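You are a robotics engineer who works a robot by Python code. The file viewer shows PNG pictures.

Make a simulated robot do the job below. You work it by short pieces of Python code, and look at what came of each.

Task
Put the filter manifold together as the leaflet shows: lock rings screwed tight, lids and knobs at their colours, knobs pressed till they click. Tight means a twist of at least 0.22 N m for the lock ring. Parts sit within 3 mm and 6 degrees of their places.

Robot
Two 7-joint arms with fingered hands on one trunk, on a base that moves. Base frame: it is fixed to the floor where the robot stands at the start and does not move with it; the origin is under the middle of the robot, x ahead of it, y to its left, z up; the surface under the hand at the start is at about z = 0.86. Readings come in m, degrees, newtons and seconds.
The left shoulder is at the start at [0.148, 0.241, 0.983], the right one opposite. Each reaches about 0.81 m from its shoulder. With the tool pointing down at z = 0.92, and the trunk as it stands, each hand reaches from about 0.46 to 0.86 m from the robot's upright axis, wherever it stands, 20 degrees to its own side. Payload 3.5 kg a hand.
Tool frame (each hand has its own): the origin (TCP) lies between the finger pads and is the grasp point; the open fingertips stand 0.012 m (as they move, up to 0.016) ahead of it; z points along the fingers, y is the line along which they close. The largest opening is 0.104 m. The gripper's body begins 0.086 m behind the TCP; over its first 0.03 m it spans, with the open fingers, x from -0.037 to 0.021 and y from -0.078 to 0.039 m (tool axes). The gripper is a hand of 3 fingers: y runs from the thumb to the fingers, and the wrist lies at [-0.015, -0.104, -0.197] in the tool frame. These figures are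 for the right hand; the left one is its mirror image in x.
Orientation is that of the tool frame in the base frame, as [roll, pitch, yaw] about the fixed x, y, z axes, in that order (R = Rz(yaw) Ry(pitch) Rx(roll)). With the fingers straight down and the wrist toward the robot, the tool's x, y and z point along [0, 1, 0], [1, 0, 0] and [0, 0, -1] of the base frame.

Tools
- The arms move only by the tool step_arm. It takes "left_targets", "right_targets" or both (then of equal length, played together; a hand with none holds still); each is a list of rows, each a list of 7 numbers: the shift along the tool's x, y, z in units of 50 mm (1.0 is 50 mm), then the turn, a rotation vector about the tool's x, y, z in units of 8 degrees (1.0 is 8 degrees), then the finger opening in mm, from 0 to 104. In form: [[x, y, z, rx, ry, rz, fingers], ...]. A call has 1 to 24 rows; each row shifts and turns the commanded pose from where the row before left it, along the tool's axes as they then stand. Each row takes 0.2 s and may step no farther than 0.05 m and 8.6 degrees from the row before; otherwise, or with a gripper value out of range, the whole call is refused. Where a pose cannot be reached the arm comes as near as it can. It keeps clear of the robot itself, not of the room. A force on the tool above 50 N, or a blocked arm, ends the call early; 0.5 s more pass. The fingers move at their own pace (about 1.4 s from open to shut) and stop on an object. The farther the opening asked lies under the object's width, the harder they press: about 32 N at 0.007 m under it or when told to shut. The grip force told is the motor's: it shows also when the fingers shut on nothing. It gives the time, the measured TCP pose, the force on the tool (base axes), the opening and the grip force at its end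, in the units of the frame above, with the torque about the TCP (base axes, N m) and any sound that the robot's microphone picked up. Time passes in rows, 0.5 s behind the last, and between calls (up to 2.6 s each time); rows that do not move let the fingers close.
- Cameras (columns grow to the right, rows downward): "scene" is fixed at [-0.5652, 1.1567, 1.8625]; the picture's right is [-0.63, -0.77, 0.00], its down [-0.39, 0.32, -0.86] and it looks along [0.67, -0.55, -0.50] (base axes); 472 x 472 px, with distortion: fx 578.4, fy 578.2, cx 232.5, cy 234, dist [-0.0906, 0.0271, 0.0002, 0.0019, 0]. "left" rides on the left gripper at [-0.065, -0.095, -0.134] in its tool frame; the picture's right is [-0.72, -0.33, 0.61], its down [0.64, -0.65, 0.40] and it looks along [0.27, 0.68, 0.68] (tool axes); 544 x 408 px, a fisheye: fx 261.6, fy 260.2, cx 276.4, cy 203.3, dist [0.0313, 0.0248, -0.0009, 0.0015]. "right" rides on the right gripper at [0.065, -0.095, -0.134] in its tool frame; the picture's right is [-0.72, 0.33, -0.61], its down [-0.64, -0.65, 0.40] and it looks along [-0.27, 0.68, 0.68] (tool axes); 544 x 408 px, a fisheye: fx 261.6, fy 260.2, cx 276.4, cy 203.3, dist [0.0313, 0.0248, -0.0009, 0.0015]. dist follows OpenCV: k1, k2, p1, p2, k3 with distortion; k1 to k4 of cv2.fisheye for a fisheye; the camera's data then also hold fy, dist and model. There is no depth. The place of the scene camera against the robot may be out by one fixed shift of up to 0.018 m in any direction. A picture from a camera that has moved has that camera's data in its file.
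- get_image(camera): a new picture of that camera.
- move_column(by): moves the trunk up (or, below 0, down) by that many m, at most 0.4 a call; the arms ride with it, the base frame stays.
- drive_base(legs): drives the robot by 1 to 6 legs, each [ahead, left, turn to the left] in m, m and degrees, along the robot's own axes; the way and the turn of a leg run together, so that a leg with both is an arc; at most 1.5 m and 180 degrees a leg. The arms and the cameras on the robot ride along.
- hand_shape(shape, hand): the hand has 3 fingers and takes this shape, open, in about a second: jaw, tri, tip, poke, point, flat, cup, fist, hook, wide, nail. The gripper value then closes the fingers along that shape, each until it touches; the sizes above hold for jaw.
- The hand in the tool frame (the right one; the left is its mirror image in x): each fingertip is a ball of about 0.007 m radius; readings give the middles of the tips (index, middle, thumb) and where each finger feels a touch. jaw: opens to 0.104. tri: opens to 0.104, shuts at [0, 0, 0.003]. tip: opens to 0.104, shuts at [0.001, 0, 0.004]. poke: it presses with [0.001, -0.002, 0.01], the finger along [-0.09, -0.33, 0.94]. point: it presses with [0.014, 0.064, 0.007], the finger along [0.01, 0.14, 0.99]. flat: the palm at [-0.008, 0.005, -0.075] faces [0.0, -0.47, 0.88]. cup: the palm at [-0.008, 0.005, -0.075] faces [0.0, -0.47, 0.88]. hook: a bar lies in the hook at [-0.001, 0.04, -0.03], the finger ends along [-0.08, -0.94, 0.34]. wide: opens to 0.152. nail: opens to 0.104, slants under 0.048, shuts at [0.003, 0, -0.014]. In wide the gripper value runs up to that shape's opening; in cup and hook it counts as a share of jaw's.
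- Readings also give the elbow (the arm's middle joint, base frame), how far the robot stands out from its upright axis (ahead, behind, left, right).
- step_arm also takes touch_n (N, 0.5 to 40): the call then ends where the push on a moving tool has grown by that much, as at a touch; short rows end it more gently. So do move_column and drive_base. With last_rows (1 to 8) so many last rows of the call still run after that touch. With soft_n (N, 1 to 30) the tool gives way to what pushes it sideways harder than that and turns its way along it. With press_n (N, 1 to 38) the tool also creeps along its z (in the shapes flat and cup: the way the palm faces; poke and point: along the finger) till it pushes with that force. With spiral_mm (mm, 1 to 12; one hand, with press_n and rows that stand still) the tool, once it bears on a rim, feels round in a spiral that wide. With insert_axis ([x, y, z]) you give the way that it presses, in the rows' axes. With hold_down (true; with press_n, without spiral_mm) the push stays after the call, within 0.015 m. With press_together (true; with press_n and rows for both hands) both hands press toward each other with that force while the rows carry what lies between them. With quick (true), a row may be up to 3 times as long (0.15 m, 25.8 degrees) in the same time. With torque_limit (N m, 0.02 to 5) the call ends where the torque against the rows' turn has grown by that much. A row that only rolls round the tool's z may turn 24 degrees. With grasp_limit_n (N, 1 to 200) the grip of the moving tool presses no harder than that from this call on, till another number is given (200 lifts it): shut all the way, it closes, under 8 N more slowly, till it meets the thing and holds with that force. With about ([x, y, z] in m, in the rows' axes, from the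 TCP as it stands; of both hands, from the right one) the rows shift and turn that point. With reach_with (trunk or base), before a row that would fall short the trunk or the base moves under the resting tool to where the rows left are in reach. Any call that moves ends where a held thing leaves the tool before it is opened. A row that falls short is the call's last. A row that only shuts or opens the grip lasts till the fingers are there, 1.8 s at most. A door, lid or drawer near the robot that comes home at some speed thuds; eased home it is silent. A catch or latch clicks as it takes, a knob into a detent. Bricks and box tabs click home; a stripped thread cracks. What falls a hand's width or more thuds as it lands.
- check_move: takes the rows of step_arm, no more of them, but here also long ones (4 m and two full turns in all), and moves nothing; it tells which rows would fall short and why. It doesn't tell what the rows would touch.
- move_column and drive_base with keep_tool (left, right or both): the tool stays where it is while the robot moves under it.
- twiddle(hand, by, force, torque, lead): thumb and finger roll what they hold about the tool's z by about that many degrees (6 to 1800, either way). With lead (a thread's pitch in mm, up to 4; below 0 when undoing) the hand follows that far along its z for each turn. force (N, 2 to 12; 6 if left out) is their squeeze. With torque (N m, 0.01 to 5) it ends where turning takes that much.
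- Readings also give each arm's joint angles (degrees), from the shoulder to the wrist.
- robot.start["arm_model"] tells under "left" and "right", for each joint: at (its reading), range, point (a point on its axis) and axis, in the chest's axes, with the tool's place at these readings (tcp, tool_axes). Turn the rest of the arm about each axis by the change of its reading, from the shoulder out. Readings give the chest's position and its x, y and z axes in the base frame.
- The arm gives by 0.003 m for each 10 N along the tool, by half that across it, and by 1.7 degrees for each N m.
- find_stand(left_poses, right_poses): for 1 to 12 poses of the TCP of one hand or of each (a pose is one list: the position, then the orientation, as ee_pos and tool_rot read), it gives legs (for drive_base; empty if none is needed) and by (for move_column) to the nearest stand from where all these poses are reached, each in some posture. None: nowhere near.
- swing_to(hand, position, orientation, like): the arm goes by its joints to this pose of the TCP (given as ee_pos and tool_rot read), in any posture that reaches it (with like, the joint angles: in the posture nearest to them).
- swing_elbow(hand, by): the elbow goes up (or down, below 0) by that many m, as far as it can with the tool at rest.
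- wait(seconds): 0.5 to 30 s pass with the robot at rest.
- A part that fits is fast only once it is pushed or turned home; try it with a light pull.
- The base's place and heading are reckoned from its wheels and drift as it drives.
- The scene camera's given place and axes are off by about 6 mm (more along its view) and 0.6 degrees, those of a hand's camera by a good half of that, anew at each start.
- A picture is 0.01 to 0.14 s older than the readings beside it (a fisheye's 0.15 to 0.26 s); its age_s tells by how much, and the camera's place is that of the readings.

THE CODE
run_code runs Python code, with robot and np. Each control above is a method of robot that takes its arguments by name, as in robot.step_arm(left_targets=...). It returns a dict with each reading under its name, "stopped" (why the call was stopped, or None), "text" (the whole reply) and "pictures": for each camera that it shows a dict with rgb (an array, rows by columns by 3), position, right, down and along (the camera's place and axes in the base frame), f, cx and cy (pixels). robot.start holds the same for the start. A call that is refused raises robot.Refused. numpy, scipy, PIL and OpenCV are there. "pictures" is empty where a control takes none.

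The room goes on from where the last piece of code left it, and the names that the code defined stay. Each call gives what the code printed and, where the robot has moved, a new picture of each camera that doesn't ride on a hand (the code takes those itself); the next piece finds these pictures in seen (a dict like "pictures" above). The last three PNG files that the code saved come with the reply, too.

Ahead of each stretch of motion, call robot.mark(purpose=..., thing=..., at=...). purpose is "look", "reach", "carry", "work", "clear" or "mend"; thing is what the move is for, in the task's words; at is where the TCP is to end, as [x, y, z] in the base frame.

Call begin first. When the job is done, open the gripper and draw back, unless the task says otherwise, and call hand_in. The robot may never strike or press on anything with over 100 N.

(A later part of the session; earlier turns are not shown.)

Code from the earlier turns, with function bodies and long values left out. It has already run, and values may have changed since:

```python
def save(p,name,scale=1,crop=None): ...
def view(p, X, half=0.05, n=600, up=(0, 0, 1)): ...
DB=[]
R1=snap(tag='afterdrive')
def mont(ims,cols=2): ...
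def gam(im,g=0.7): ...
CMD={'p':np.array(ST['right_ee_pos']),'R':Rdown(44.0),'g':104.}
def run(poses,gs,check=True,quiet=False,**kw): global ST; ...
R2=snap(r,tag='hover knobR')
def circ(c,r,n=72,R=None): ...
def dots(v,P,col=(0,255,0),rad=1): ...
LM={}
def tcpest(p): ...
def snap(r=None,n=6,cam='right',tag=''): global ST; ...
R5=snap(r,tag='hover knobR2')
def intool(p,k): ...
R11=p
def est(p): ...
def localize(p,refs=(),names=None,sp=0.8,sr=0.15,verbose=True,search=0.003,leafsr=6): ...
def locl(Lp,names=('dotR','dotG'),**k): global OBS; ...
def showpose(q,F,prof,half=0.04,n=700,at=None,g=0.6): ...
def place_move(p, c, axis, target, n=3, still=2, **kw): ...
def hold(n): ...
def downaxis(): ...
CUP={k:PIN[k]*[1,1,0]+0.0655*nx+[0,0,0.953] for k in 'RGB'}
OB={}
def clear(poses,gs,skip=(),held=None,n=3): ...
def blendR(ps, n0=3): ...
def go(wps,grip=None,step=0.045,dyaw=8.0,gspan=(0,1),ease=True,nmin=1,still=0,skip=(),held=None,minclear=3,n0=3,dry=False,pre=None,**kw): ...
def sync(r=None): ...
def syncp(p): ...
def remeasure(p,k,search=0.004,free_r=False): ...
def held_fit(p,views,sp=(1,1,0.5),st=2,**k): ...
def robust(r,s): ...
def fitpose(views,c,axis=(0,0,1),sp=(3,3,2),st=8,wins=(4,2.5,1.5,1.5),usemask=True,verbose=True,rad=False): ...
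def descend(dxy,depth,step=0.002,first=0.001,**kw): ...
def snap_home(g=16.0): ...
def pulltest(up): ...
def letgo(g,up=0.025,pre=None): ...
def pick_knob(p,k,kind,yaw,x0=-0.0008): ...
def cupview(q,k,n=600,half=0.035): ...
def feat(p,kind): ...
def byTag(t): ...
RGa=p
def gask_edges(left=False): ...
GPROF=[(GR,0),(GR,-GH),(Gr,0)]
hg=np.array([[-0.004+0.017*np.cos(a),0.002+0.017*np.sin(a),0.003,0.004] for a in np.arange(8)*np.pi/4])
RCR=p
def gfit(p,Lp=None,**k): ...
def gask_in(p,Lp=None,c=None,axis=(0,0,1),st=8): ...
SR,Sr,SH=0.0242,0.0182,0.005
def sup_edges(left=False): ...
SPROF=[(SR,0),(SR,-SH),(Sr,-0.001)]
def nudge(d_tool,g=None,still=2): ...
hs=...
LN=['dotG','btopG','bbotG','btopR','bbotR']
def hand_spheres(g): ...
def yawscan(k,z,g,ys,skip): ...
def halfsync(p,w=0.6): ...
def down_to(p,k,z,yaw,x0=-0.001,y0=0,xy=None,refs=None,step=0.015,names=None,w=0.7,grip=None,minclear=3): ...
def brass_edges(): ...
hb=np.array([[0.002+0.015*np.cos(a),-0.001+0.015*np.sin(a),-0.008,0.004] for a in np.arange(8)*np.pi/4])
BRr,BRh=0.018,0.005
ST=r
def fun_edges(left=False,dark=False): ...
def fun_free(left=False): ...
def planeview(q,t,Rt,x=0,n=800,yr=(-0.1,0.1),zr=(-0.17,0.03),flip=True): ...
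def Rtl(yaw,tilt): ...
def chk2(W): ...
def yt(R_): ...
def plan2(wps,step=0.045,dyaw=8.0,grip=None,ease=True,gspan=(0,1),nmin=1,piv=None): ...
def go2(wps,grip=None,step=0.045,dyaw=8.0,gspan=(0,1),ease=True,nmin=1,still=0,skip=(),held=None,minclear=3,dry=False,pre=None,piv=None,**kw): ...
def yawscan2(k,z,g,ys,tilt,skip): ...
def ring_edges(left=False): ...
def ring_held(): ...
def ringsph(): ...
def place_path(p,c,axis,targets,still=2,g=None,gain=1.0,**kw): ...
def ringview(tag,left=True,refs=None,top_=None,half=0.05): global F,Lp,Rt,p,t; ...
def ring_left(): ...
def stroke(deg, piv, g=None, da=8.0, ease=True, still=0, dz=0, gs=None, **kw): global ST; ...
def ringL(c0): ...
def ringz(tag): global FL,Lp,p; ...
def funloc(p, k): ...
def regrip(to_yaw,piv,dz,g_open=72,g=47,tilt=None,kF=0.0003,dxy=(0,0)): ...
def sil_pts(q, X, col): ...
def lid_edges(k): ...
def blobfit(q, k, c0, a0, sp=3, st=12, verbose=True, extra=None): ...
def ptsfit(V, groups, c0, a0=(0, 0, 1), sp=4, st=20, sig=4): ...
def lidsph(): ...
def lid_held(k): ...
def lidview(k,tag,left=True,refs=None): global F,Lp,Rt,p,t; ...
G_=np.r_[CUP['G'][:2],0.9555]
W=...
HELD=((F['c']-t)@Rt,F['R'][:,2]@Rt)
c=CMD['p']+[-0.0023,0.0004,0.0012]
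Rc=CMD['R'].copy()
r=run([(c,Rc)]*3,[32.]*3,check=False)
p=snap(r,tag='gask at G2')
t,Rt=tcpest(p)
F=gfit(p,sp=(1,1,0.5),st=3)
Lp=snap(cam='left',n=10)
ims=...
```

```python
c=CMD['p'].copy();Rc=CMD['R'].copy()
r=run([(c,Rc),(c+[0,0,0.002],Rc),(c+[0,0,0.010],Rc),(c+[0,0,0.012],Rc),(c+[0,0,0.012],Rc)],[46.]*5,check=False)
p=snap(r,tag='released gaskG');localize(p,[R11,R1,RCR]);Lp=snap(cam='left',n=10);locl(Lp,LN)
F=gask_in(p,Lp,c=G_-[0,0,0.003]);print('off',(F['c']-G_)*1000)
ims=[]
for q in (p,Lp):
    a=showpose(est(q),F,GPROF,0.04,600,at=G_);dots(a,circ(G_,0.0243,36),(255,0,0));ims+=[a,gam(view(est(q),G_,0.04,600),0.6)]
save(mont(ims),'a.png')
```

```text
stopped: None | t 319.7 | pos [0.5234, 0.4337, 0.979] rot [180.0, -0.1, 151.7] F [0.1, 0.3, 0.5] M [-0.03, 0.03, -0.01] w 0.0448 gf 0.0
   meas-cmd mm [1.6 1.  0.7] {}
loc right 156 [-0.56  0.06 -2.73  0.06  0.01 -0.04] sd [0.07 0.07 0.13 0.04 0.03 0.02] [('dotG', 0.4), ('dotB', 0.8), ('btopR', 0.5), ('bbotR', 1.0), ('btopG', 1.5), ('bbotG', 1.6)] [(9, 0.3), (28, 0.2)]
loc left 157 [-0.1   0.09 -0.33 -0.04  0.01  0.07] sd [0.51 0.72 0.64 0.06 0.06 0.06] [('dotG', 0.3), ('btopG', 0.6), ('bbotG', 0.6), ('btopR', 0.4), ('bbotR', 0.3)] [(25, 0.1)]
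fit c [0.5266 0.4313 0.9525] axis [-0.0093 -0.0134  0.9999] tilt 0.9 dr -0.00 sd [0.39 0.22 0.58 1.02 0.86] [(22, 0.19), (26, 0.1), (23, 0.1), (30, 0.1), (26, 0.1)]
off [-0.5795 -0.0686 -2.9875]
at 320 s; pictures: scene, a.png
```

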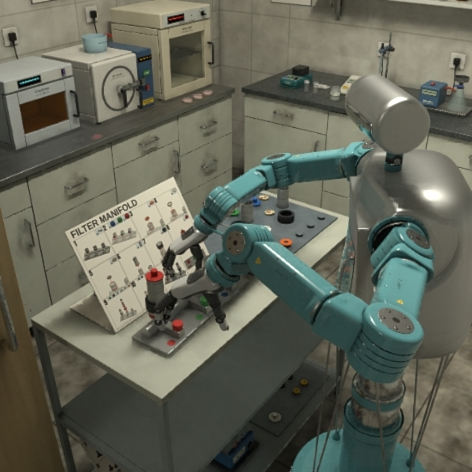

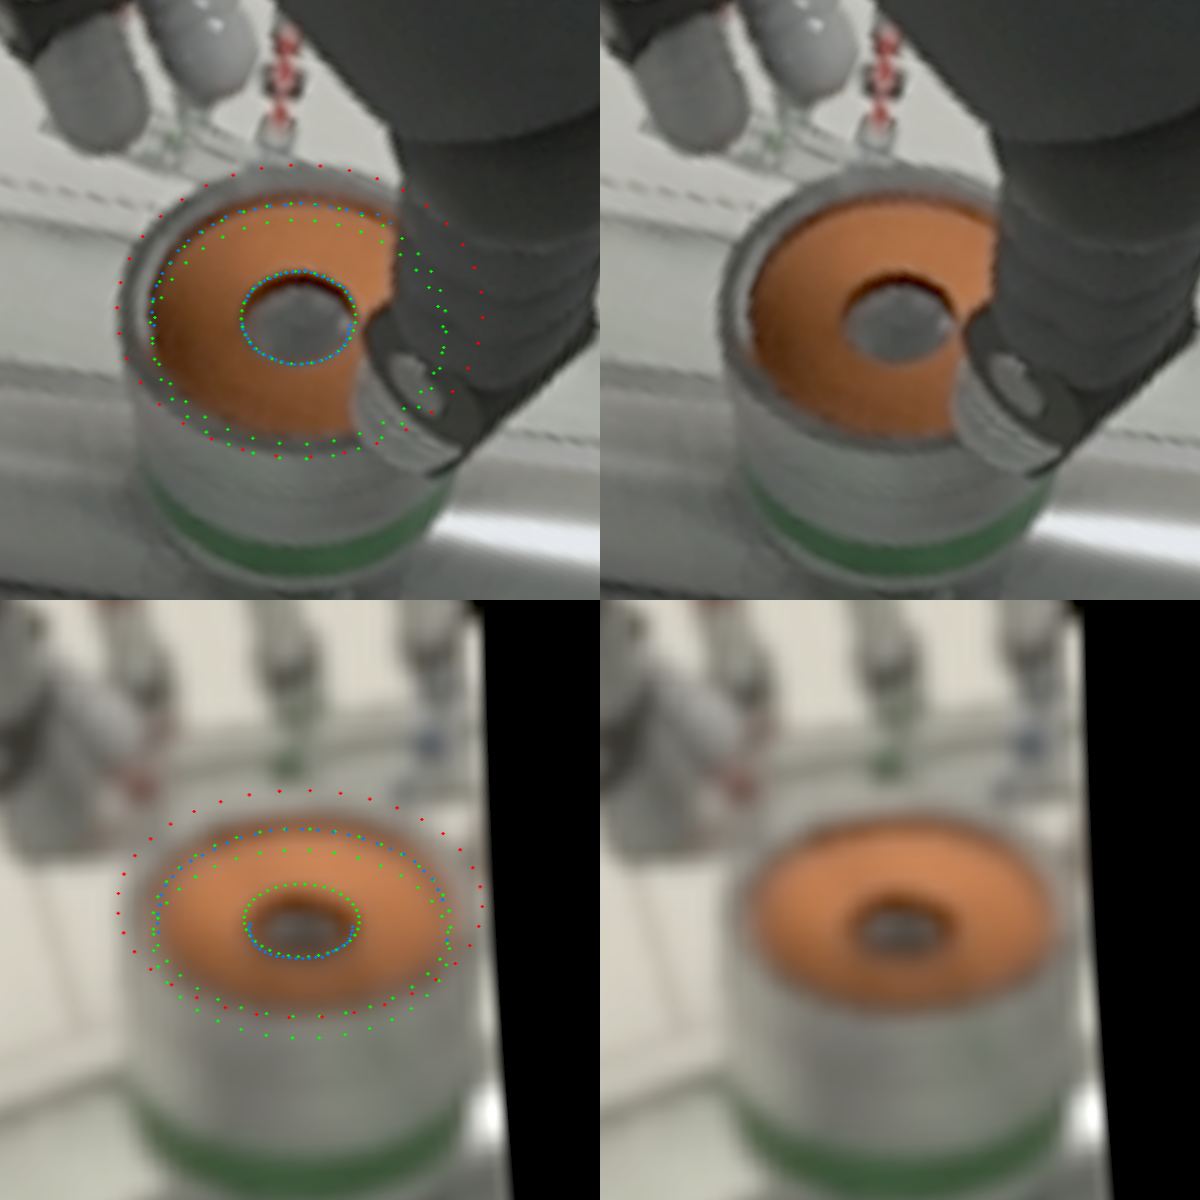

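```python
print(yt(DB[59]['Rt']),yt(DB[64]['Rt']),LM['sup2'],(np.r_[LM['sup1']['c']]-tcpest(DB[60])[0])@tcpest(DB[60])[1])
s_=LM['sup2']['c'];yawscan2(s_,0.8998,62,[30,45,62,75],0,['sup2'])
syncp(p);CMD['p'][2]+=0.0015
W=[(0.53,0.415,0.998,62,0),(0.59,0.24,1.0,56,0),(s_[0]-0.003,s_[1]+0.012,0.96,50,0),(s_[0],s_[1],0.94,50,0),(s_[0],s_[1],0.928,50,0)]
robot.mark(purpose='reach',thing='support',at=[0.652,0.084,0.9])
r=go2(W,grip=64,still=2,minclear=8,piv=[-0.0015,0.001,0])
p=snap(r,tag='hover sup2');localize(p,[R5,R2,RGa]);F=remeasure(p,'sup2');print(intool(p,'sup2')*1000)
v=view(est(p),s_,0.06,600);dots(v,circ(s_,SR,36));save(gam(v,0.7),'a.png')
```

```text
(np.float64(62.199999999999996), np.float64(0.0)) (np.float64(62.01832477493393), np.float64(1.50011190271112)) {'c': array([0.6524, 0.0835, 0.8993]), 'r': np.float64(0.024198300369973218), 'kind': 'lum', 'arc': (180, 100), 'typ': 'sup', 'alive': True} [-0.0018  0.0006 -0.0001]
30 {} | ok
45 {} | ok
62 {} | ok
75 {'sup3': (12.5, 0, 10), 'sup1': (17.2, 0, 1)} | ok
rows 11 clearance {'cupG': (17.4, 0, 0)}
stopped: None | t 322.4 | pos [0.6514, 0.0839, 0.9266] rot [-179.8, 0.1, 140.4] F [0.2, 0.3, 0.5] M [-0.04, 0.0, -0.02] w 0.063 gf 0.0
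   meas-cmd mm [ 0.8  0.2 -1.4] {'right_mean force': [0.4, 0.16, -0.33]}
loc right 158 [-0.17 -0.24  0.66  0.06  0.05  0.07] sd [0.1  0.07 0.11 0.02 0.03 0.02] [('sup2', 0.5), ('sup3', 0.5), ('btopB', 0.4), ('bbotB', 0.5)] [(25, 0.2), (27, 0.1), (13, 0.2)]
sup2 shift mm [ 0.2 -0.   0. ] rms 0.15 n 0.72 r 24.29
[-0.9976  0.7364 27.9142]
at 322 s; pictures: scene, a.png
```

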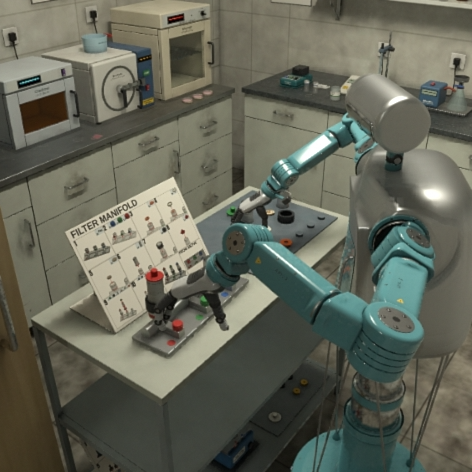

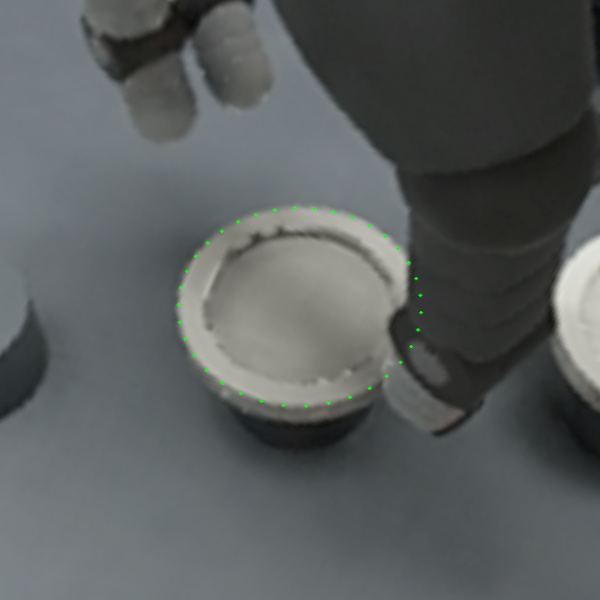

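```python
OB.pop('sup1',None);OB['st_s1']=[0.635,0.1565,0.016,0.86,0.891]
p,d=down_to(p,'sup2',0.8998,50,x0=-0.0012,y0=0.0008,xy=F['c'][:2],refs=[R5,R2,RGa],w=0.6,grip=61,step=0.011)
v=view(est(p),s_,0.05,600);dots(v,circ(s_,SR,36));save(gam(v,0.7),'a.png')
```

```text
rows 4 clearance {}
stopped: None | t 323.7 | pos [0.6513, 0.0835, 0.9007] rot [-179.9, 0.1, 139.9] F [-0.2, 0.2, -0.6] M [-0.01, 0.04, -0.01] w 0.062 gf 0.1
   meas-cmd mm [ 0.1 -0.1  0.9] {'right_mean force': [0.36, -0.04, -0.02]}
loc right 159 [-0.02  0.43  0.34 -0.05  0.1   0.1 ] sd [0.13 0.09 0.11 0.03 0.05 0.04] [('sup3', 0.4), ('bbotB', 0.3)] [(16, 0.2), (16, 0.2), (7, 0.2)]
part in tool (mm) [-1.3  0.5  1.2]
at 324 s; pictures: scene, a.png
```

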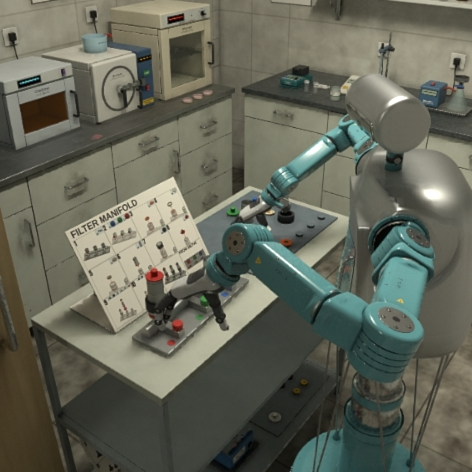

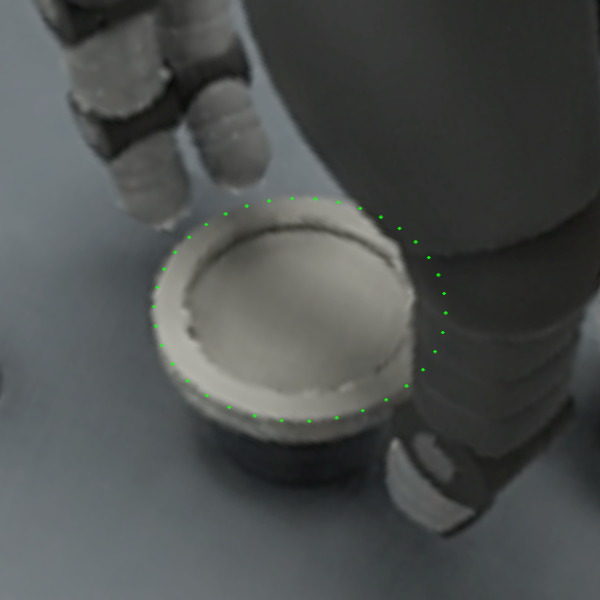

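```python
c=CMD['p']+[0,0,-0.0009];Rc=CMD['R'].copy()
r=run([(c,Rc)]*6,[56.,52.,48.,44.4,40.8,40.8],check=False)
LM['sup2']['alive']=False
p=snap(r,tag='grip sup2');localize(p,[R5,R2,RGa])
F=fitpose([(est(p),sup_edges(),0.4)],LM['sup2']['c'],sp=(2,2,1),st=3,usemask=False)
t,Rt=tcpest(p);HELD=((F['c']-t)@Rt,F['R'][:,2]@Rt);print(HELD,t)
save(showpose(est(p),F,SPROF,0.04,600)['rgb'],'a.png');print(hs)
```

```text
stopped: None | t 325.8 | pos [0.6512, 0.0833, 0.9006] rot [-179.9, 0.1, 139.9] F [-0.7, -0.1, 2.1] M [0.03, -0.03, -0.04] w 0.0414 gf 6.5
   meas-cmd mm [ 0.  -0.3  1.7] {'right_mean force': [-0.4, -0.72, 1.06], 'right_touch': [[0.0056, 0.0236, 0.0055], [-0.01, 0.0245, 0.005], [0.0002, -0.0228, 0.0026]]}
loc right 160 [-0.1   0.52 -0.08 -0.02  0.06  0.1 ] sd [0.13 0.09 0.11 0.03 0.04 0.04] [('sup3', 0.3), ('bbotB', 0.4)] [(16, 0.2), (16, 0.2), (7, 0.2)]
fit c [0.6528 0.0842 0.8997] axis [-0.032   0.0067  0.9995] tilt 1.9 dr 0.00 sd [0.63 0.4  0.87 1.22 0.81] [(14, 0.15), (14, 0.18), (17, 0.3)]
(array([-0.0011,  0.0014,  0.0009]), array([ 0.0277, -0.0182, -0.9995])) [0.6511 0.0838 0.9005]
[[ 0.018   0.001   0.005   0.005 ]
 [ 0.0121  0.0151  0.005   0.005 ]
 [-0.002   0.021   0.005   0.005 ]
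 [-0.0161  0.0151  0.005   0.005 ]
 [-0.022   0.001   0.005   0.005 ]
 [-0.0161 -0.0131  0.005   0.005 ]
 [-0.002  -0.019   0.005   0.005 ]
 [ 0.0121 -0.0131  0.005   0.005 ]
 [-0.002   0.001   0.029   0.005 ]]
at 326 s; pictures: scene, a.png
```

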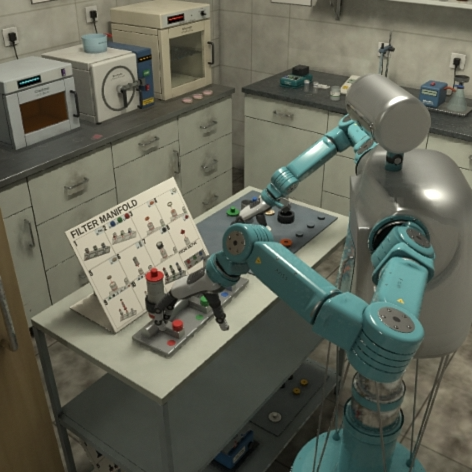

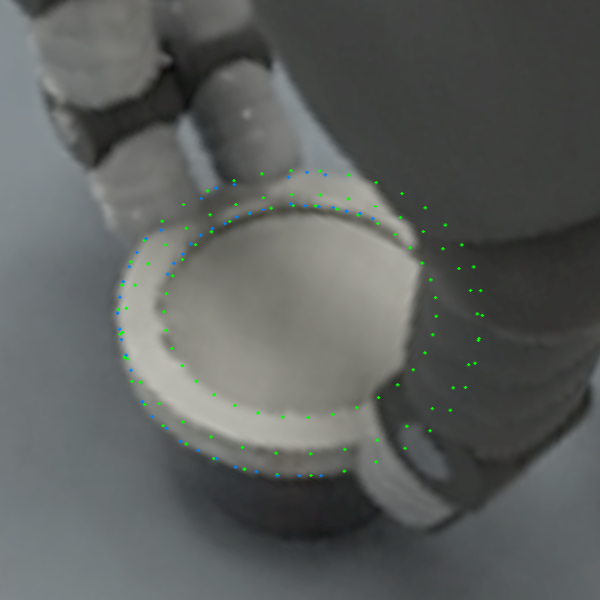

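```python
OB.pop('sup2',None);OB['st_s2']=[0.6524,0.0835,0.016,0.86,0.891];syncp(p);CMD['p'][2]-=0.0006;c=F['c']
W=[(c[0],c[1],0.915,50,0),(c[0],c[1],0.938,50,0),(c[0]-0.015,c[1]+0.045,0.99,51,0),(0.57,0.30,1.025,57,0),(G_[0]+0.005,G_[1]-0.02,1.022,61,0),(G_[0],G_[1],1.008,62,0),(G_[0],G_[1],0.9985,62,0)]
robot.mark(purpose='carry',thing='support',at=[0.526,0.431,0.964])
r=go2(W,piv=HELD[0],held=hs,skip=['st_s2'],still=2);print(r.get('right_touch'))
def supview(tag,tgt,refs,left=True,half=0.05):
    global p,Lp,F,t,Rt
    p=snap(ST,tag=tag);localize(p,refs);t,Rt=tcpest(p);V=[(est(p),sup_edges(),0.4)];qs=[p]
    if left: Lp=snap(cam='left',n=10);locl(Lp,LN);qs.append(Lp)
    F=held_fit(p,V,sp=(1,1,0.5),st=2.5,usemask=False);print(t,(F['c']-t)@Rt*1000,F['R'][:,2]@Rt,'off',(F['c']-tgt)*1000,'tip off',(F['c']-0.03*F['R'][:,2]-tgt)*1000)
    ims=[]
    for q in qs:
        a=showpose(est(q),F,SPROF+[(0.005,-0.03)],half,600,at=F['c']-[0,0,0.02]);dots(a,circ(tgt,0.0243,36),(255,0,0));ims+=[a,gam(view(est(q),F['c']-[0,0,0.02],half,600),0.6)]
    save(mont(ims),'a.png')
supview('sup over G',G_,[R11,R1,RCR])
```

```text
rows 12 clearance {'cupG': (9.9, 11, 28)}
stopped: None | t 328.8 | pos [0.5271, 0.4337, 0.9996] rot [179.7, 0.2, 151.5] F [0.8, 0.7, 0.4] M [-0.02, -0.04, -0.01] w 0.0415 gf 5.3
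   meas-cmd mm [1.5 3.1 0.2] {'right_mean force': [-0.06, 0.18, -0.49], 'right_touch': [[0.0054, 0.0243, 0.005], [-0.0079, 0.0238, 0.0045], [0.0009, -0.0214, 0.0036]]}
[[0.0054, 0.0243, 0.005], [-0.0079, 0.0238, 0.0045], [0.0009, -0.0214, 0.0036]]
loc right 161 [ 0.    0.21 -0.19 -0.05  0.09  0.01] sd [0.08 0.08 0.1  0.04 0.03 0.02] [('dotR', 1.3), ('dotG', 0.7), ('dotB', 0.6), ('btopR', 0.6), ('bbotR', 1.0), ('btopG', 1.7), ('bbotG', 1.1), ('bbotB', 0.6)] [(9, 0.4), (25, 0.2)]
loc left 162 [ 0.13  0.13 -0.29 -0.05  0.01  0.02] sd [0.53 0.73 0.66 0.06 0.06 0.06] [('dotG', 0.4), ('btopG', 0.5), ('bbotG', 0.5), ('btopR', 0.4), ('bbotR', 0.3)] [(24, 0.1)]
fit c [0.5284 0.4342 0.9984] axis [-0.0094 -0.0178  0.9998] tilt 1.2 dr -0.00 sd [0.31 0.32 0.45 1.12 0.68] [(12, 0.3), (14, 0.15), (17, 0.09)]
[0.5271 0.4339 0.9994] [-1.0142  0.934   1.0045] [-0.0028 -0.0164 -0.9999] off [ 1.2177  2.9208 42.9155] tip off [ 1.4991  3.4558 12.9216]
at 329 s; pictures: scene, a.png
```

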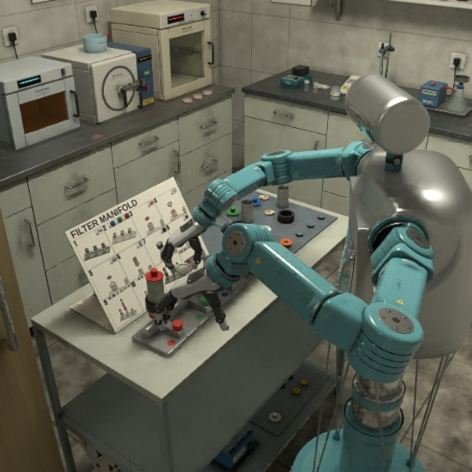

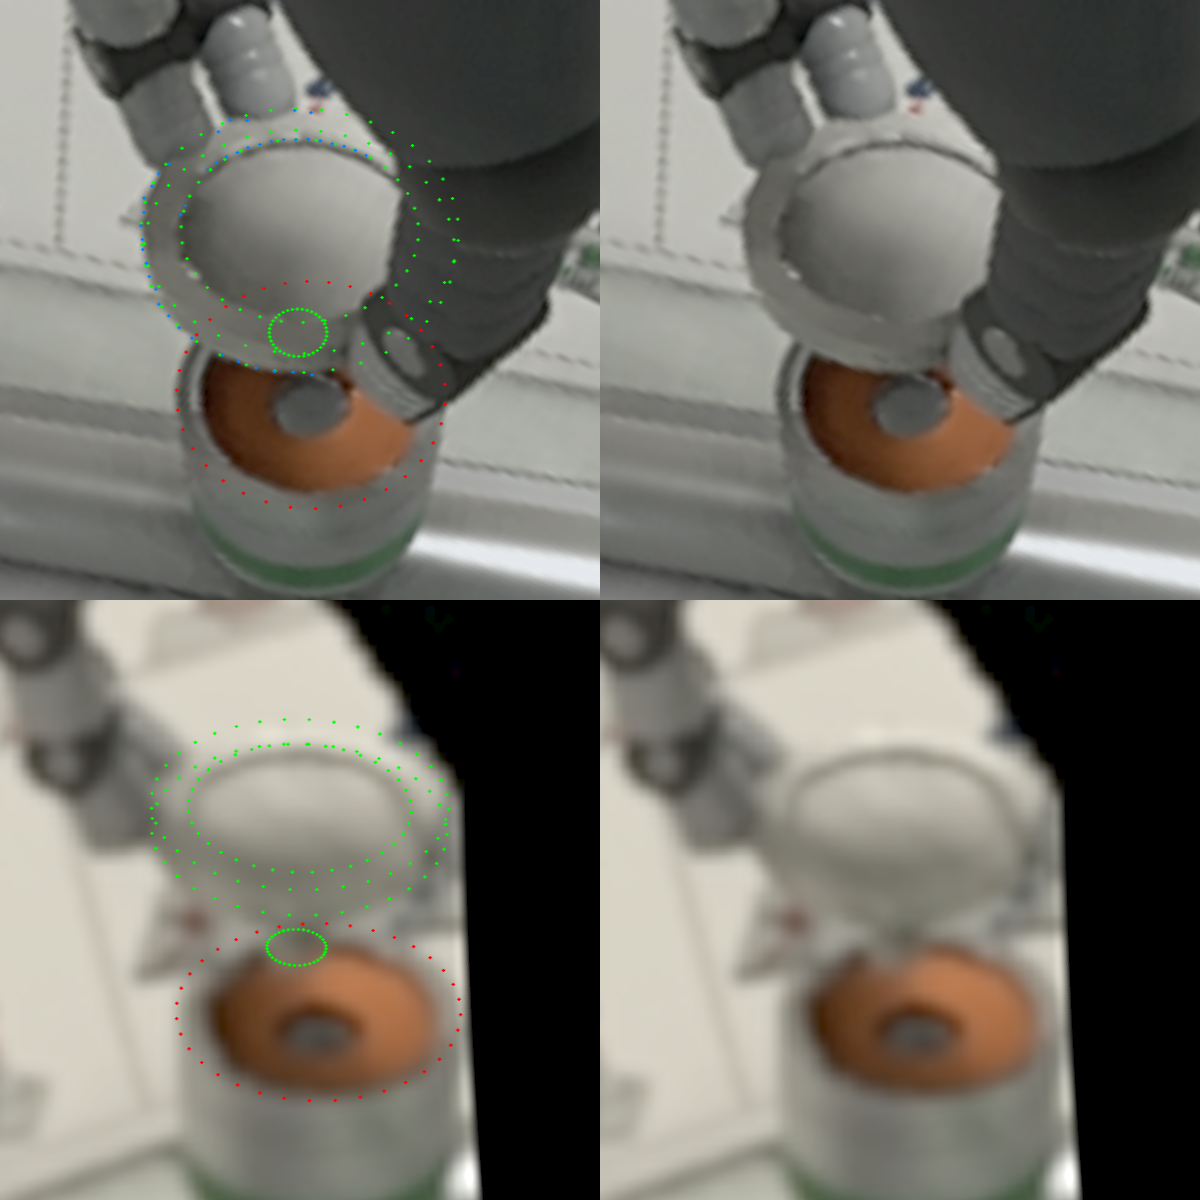

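```python
HELD=((F['c']-t)@Rt,F['R'][:,2]@Rt);c=F['c']
r=place_path(p,c,F['R'][:,2],[(np.r_[G_[:2],z],u) for z,u in ((c[2]-0.003,0.7),(c[2]-0.008,1),(G_[2]+0.030,1))],still=2)
supview('sup near G',G_,[R11,R1,RCR])
```

```text
stopped: None | t 330.0 | pos [0.5248, 0.4294, 0.9872] rot [-179.4, 0.0, 151.5] F [0.3, 0.6, 0.8] M [0.01, 0.01, -0.01] w 0.0421 gf 4.8
   meas-cmd mm [0.4 1.7 0.7] {'right_mean force': [0.22, 0.42, -0.24], 'right_touch': [[0.0049, 0.0251, 0.0048], [-0.0081, 0.0246, 0.0054], [0.0005, -0.022, 0.004]]}
loc right 163 [-0.13  0.44  0.35 -0.04  0.09  0.05] sd [0.07 0.07 0.1  0.03 0.03 0.02] [('dotG', 0.6), ('dotB', 0.4), ('btopR', 0.6), ('bbotR', 0.9), ('btopG', 1.6), ('bbotG', 1.4), ('btopB', 1.7), ('bbotB', 1.3)] [(10, 0.3), (29, 0.2)]
loc left 164 [ 0.08  0.24 -0.38 -0.03  0.03  0.06] sd [0.53 0.73 0.67 0.06 0.06 0.06] [('dotG', 0.3), ('btopG', 0.7), ('bbotG', 0.4), ('btopR', 0.4), ('bbotR', 0.4)] [(23, 0.1)]
fit c [0.526  0.4301 0.9865] axis [ 0.0054 -0.0109  0.9999] tilt 0.7 dr 0.00 sd [0.3  0.3  0.45 1.09 0.69] [(11, 0.15), (14, 0.14), (18, 0.13)]
[0.5247 0.4298 0.9875] [-1.053   0.9213  1.0349] [-0.0089 -0.0189 -0.9998] off [-1.1955 -1.1937 31.0014] tip off [-1.3576 -0.8652  1.0036]
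at 330 s; pictures: scene, a.png
```

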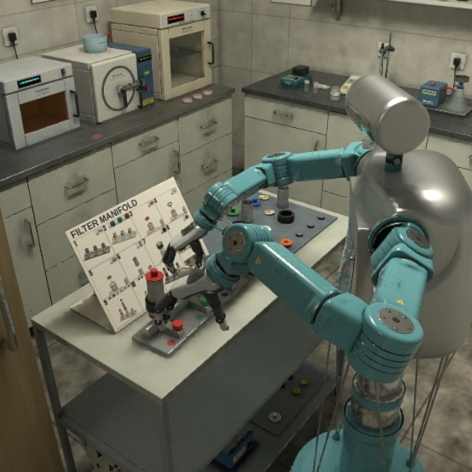

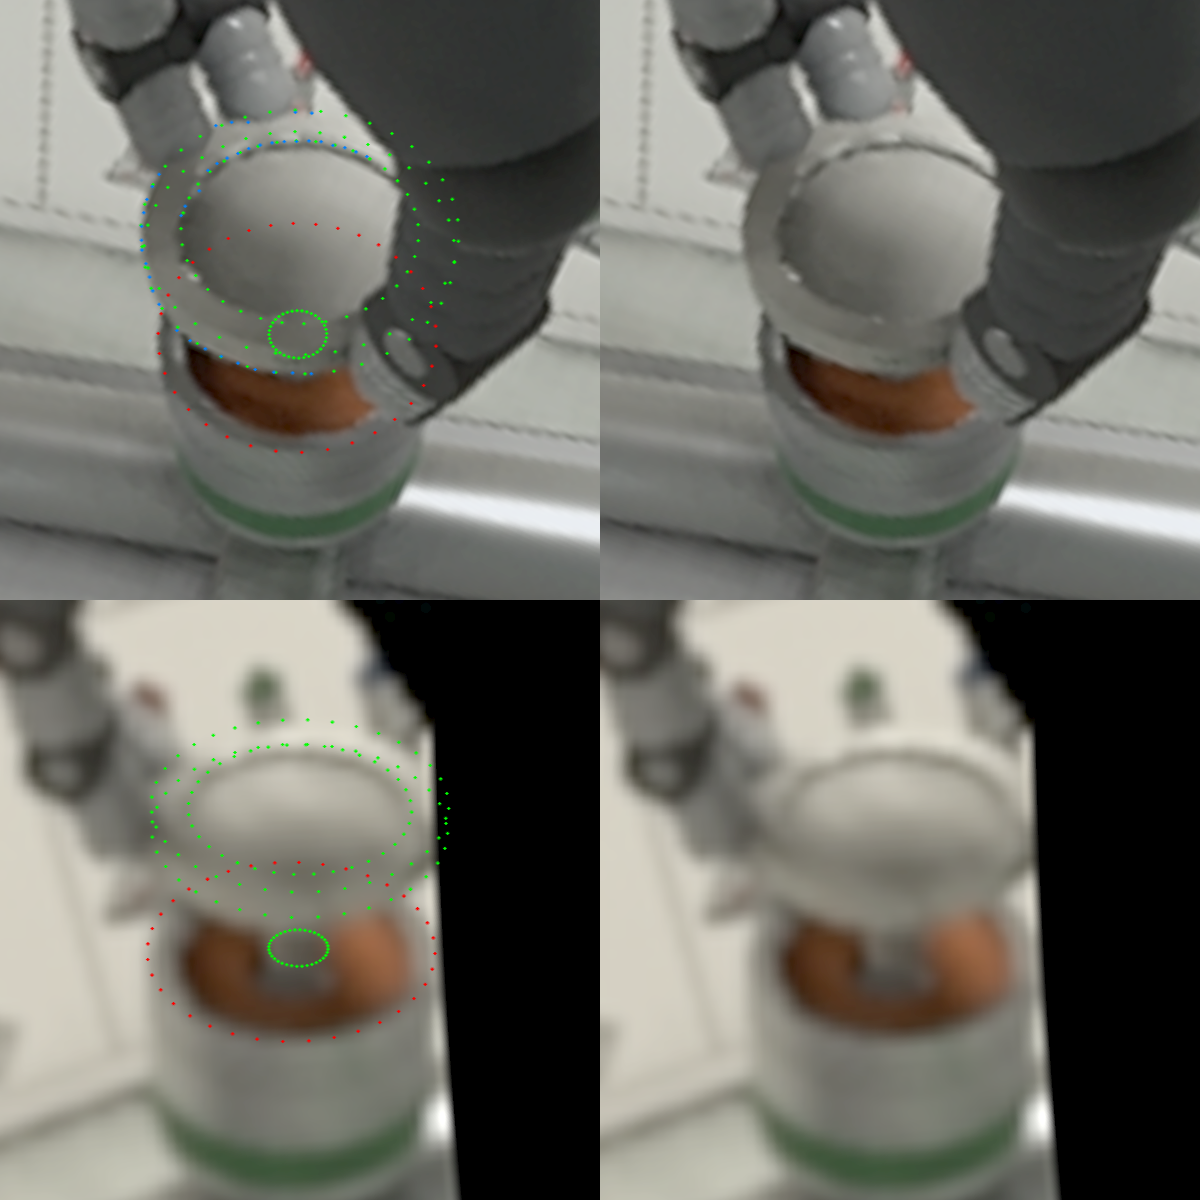

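```python
HELD=((F['c']-t)@Rt,F['R'][:,2]@Rt)
r=descend((0.0006,0.0007),0.029,step=0.0025,touch_n=3)
supview('sup on G',G_,[R11,R1,RCR])
```

```text
stopped: stopped in row 7 (right hand): the force on the tool changed by as much as was asked; the commanded pose now lies on the row's line, as far along as the tool got | t 332.0 | pos [0.5252, 0.4299, 0.9765] rot [-179.3, -0.1, 151.5] F [0.8, 0.4, -0.4] M [0.03, 0.0, -0.01] w 0.0416 gf 6.6
   meas-cmd mm [ 0.2  1.5 19. ] {'right_touch': [[0.0063, 0.0238, 0.0053], [-0.0097, 0.0243, 0.0053], [0.0005, -0.0219, 0.0026]], 'stopped in row 7 (right hand)': "the force on the tool changed by as much as was asked; the commanded pose now lies on the row's line, as far along as the tool got"}
sunk 10.7
loc right 165 [ 0.28  0.   -0.77 -0.04  0.07  0.06] sd [0.07 0.06 0.09 0.03 0.03 0.02] [('dotG', 0.7), ('dotB', 0.8), ('btopR', 0.6), ('bbotR', 0.8), ('btopG', 1.6), ('bbotG', 1.4), ('bbotB', 0.7)] [(10, 0.3), (31, 0.2)]
loc left 166 [-0.06  0.29 -0.24 -0.06  0.02  0.04] sd [0.53 0.75 0.66 0.06 0.06 0.06] [('dotG', 0.4), ('btopG', 0.8), ('bbotG', 0.6), ('btopR', 0.4), ('bbotR', 0.3)] [(23, 0.1)]
fit c [0.5267 0.4304 0.9747] axis [-0.006   0.0035  1.    ] tilt 0.4 dr 0.00 sd [0.3  0.3  0.46 1.08 0.71] [(12, 0.19), (14, 0.18), (17, 0.11)]
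[0.5255 0.4299 0.9757] [-0.8694  1.0042  1.0241] [ 0.0095 -0.0132 -0.9999] off [-0.5148 -0.9699 19.1924] tip off [ -0.3346  -1.0749 -10.8069]
at 332 s; pictures: scene, a.png
```

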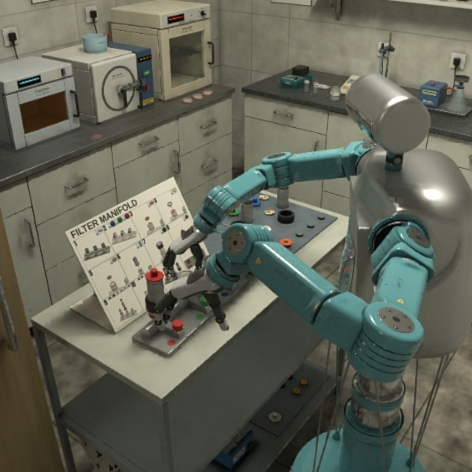

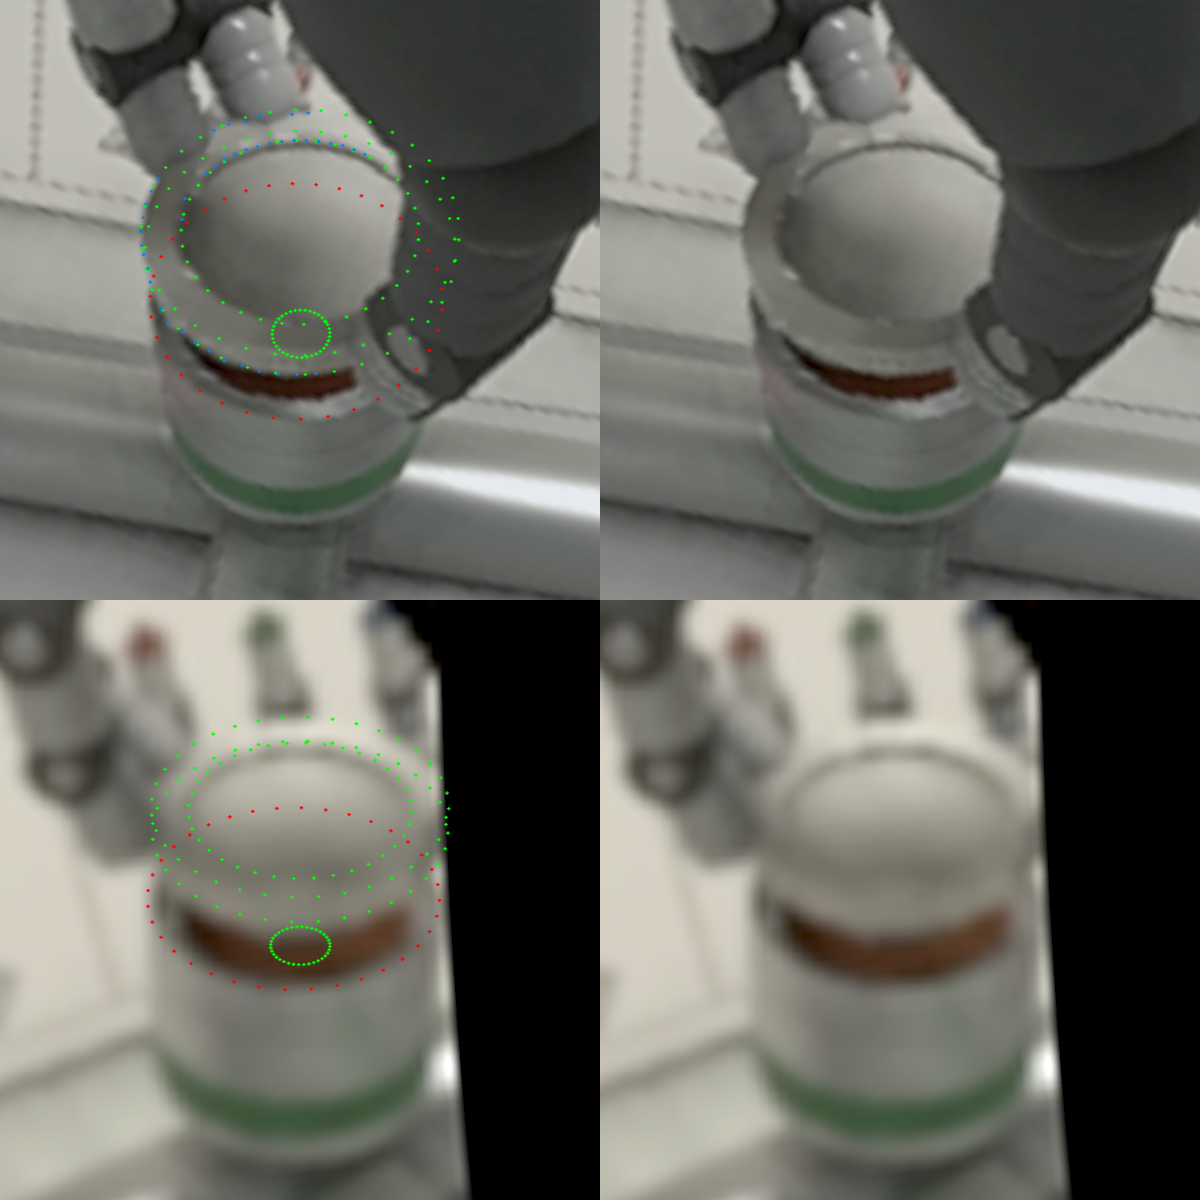

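```python
r=descend((0.0003,0.0009),0.017,step=0.002,touch_n=3.5)
supview('sup on G2',G_,[R11,R1,RCR])
```

```text
stopped: stopped in row 9 (right hand): the force on the tool changed by as much as was asked; the commanded pose now lies on the row's line, as far along as the tool got | t 334.4 | pos [0.5273, 0.4304, 0.9643] rot [-179.3, -0.1, 151.5] F [-1.2, 0.2, 1.9] M [0.03, 0.01, 0.01] w 0.0421 gf 8.0
   meas-cmd mm [ 1.8 -0.4  4.8] {'right_touch': [[0.0057, 0.0242, 0.0046], [-0.0088, 0.024, 0.0035], [0.0004, -0.0227, 0.0033]], 'stopped in row 9 (right hand)': "the force on the tool changed by as much as was asked; the commanded pose now lies on the row's line, as far along as the tool got"}
sunk 12.2
loc right 167 [-0.47 -0.1  -0.36  0.06  0.06  0.08] sd [0.06 0.06 0.09 0.03 0.03 0.02] [('dotG', 0.7), ('dotB', 0.5), ('btopR', 0.6), ('bbotR', 0.7), ('btopG', 1.7), ('bbotG', 1.4), ('bbotB', 0.7)] [(10, 0.3), (32, 0.2)]
loc left 168 [ 0.15  0.31 -0.38 -0.01  0.04  0.04] sd [0.52 0.72 0.67 0.06 0.06 0.06] [('dotG', 0.3), ('btopG', 0.7), ('bbotG', 0.6), ('btopR', 0.4), ('bbotR', 0.3)] [(23, 0.1)]
fit c [0.5279 0.431  0.9629] axis [-0.0187 -0.0072  0.9998] tilt 1.1 dr 0.00 sd [0.3  0.31 0.46 1.16 0.77] [(11, 0.4), (14, 0.16), (15, 0.12)]
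[0.5268 0.4303 0.9639] [-0.5987  1.1835  0.9841] [ 0.0162 -0.0271 -0.9995] off [ 0.6856 -0.2824  7.4393] tip off [  1.2473  -0.066  -22.5547]
at 334 s; pictures: scene, a.png
```

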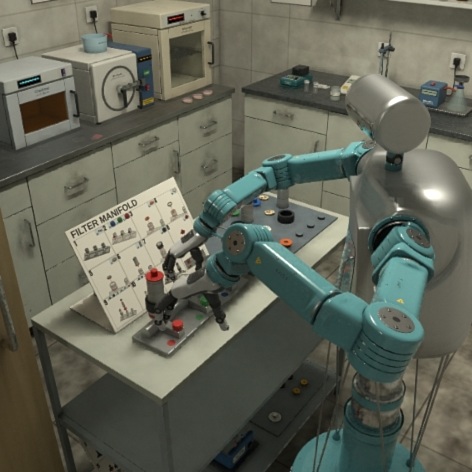

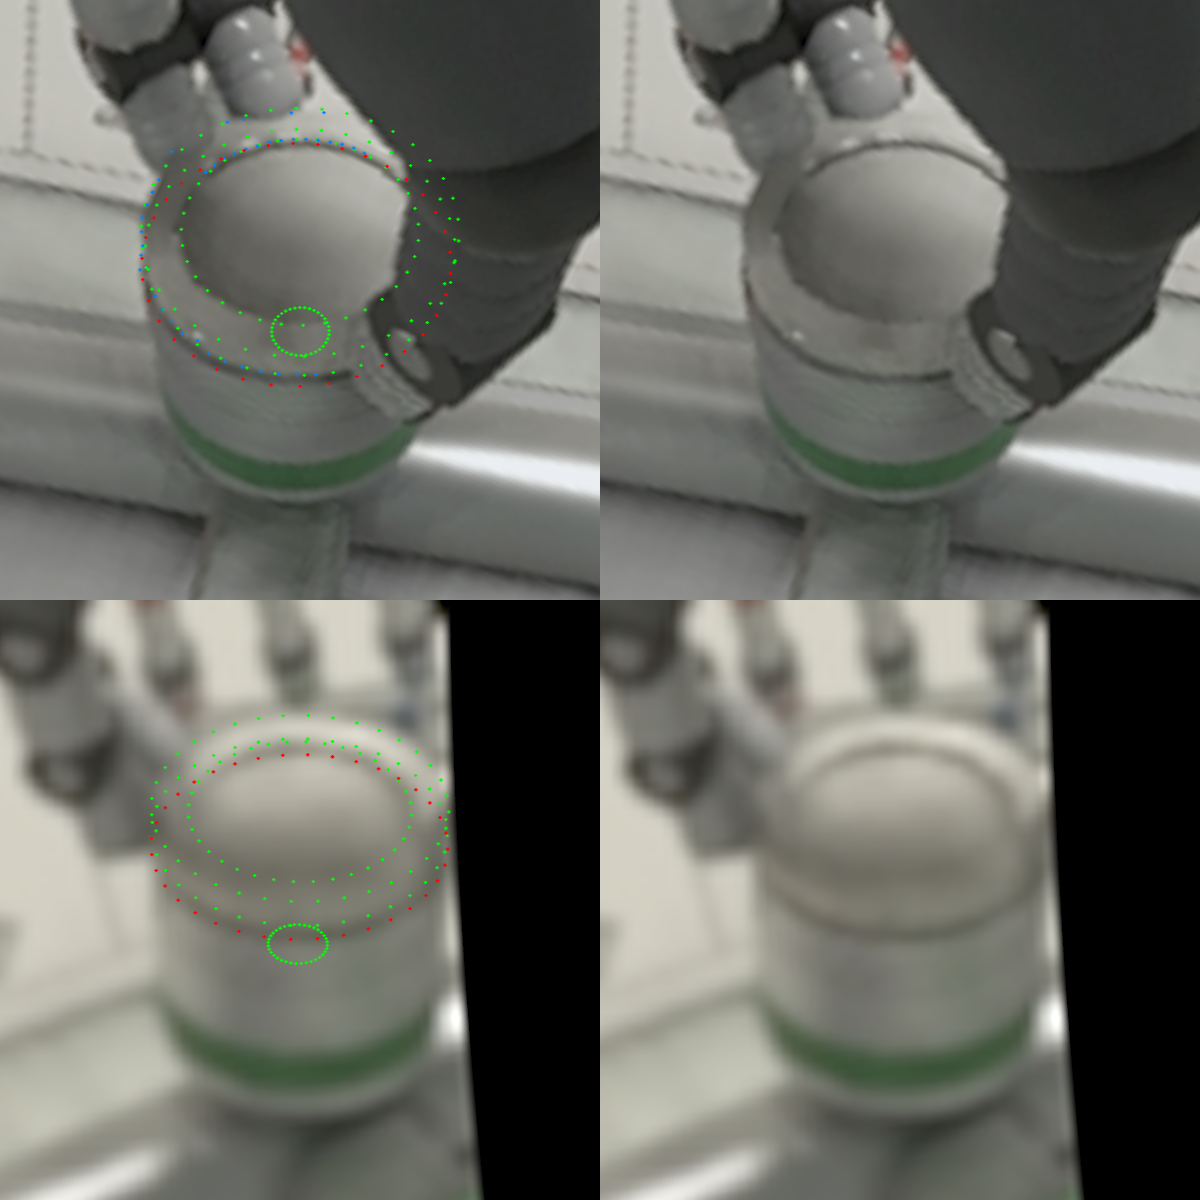

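```python
robot.mark(purpose='clear',thing='support',at=[0.527,0.430,0.995])
c=CMD['p']+[0,0,0.0008];Rc=CMD['R'].copy()
r=run([(c,Rc)]*2+[(c+[0,0,0.008],Rc),(c+[0,0,0.030],Rc)]+[(c+[0,0,0.030],Rc)]*1,[48.,56.,58.,58.,58.],check=False)
p=snap(r,tag='supG free');localize(p,[R11,R1,RCR],sp=1.5);Lp=snap(cam='left',n=10);locl(Lp,LN)
F=fitpose([(est(p),sup_edges()+[('c',SR,0,140,30,'any')],0.4)],G_+[0,0,0.0072],sp=(1,1,0.4),st=1.5,usemask=False);print('off',(F['c']-G_)*1000)
ims=[]
for q in (p,Lp):
    a=showpose(est(q),F,SPROF,0.04,600);ims+=[a]
save(mont(ims),'a.png')
for q in DB[66:81]:
    if q['cam']=='right': print(q['id'],q['tag'],tcpest(q)[0],np.round(yt(q['Rt']),1))
print(hb,BRr,BRh,LM.get('brass2'),LM.get('brass3'),LM.get('brass1'))
```

```text
stopped: None | t 336.4 | pos [0.5264, 0.4292, 0.9943] rot [-179.1, -0.1, 151.5] F [0.3, 0.6, -0.1] M [0.03, 0.03, -0.01] w 0.0582 gf 0.2
   meas-cmd mm [-0.9 -1.2 -0.8] {}
loc right 169 [-0.42 -0.05 -1.58  0.09  0.    0.  ] sd [0.07 0.08 0.1  0.03 0.03 0.02] [('dotG', 0.6), ('dotB', 0.5), ('btopR', 0.5), ('bbotR', 0.9), ('btopG', 1.4), ('bbotG', 1.3), ('btopB', 1.8), ('bbotB', 1.1)] [(10, 0.4), (29, 0.2)]
loc left 170 [-0.32  0.32 -0.15 -0.05 -0.    0.04] sd [0.52 0.74 0.65 0.06 0.06 0.06] [('dotG', 0.3), ('btopG', 0.5), ('bbotG', 0.7), ('btopR', 0.4), ('bbotR', 0.3)] [(25, 0.1)]
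fit c [0.5276 0.4309 0.9627] axis [-0.0212 -0.0013  0.9998] tilt 1.2 dr 0.00 sd [0.24 0.25 0.38 1.06 0.74] [(16, 0.32), (13, 0.22), (19, 0.31), (9, 0.3)]
off [ 0.3963 -0.4136  7.236 ]
67 at supR 2 [0.486  0.552  0.9634] [62.   1.5]
68 released supR [0.4859 0.5529 0.9888] [62.   1.5]
69 nail open [0.4847 0.553  0.9921] [62.   1.5]
70 hover brass1 [ 0.7035 -0.0558  0.9069] [53.1  0.5]
71 at brass1 [ 0.7003 -0.0555  0.8649] [57.8 -0.5]
72 grip brass1 [ 0.6994 -0.0557  0.86  ] [57.8 -0.5]
73 grip brass1 [ 0.6996 -0.0552  0.8589] [57.8 -0.5]
74 lifted brass1 [ 0.701  -0.0534  0.9587] [57.8 -0.5]
75 hover brassR [0.4881 0.5472 0.9876] [60.3  0.1]
77 above brassR [0.4932 0.5506 0.9597] [60.2  2.8]
78 at brassR [0.4906 0.5503 0.9561] [60.3  2.7]
79 released brassR [0.4921 0.5503 0.9774] [60.2  2.9]
[[ 0.017  -0.001  -0.008   0.004 ]
 [ 0.0126  0.0096 -0.008   0.004 ]
 [ 0.002   0.014  -0.008   0.004 ]
 [-0.0086  0.0096 -0.008   0.004 ]
 [-0.013  -0.001  -0.008   0.004 ]
 [-0.0086 -0.0116 -0.008   0.004 ]
 [ 0.002  -0.016  -0.008   0.004 ]
 [ 0.0126 -0.0116 -0.008   0.004 ]] 0.018 0.005 None None {'c': array([ 0.6995, -0.0556,  0.87  ]), 'r': 0.0177, 'kind': 'orange', 'arc': (180, 100), 'typ': 'brass', 'alive': False}
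at 336 s; pictures: scene, a.png
```

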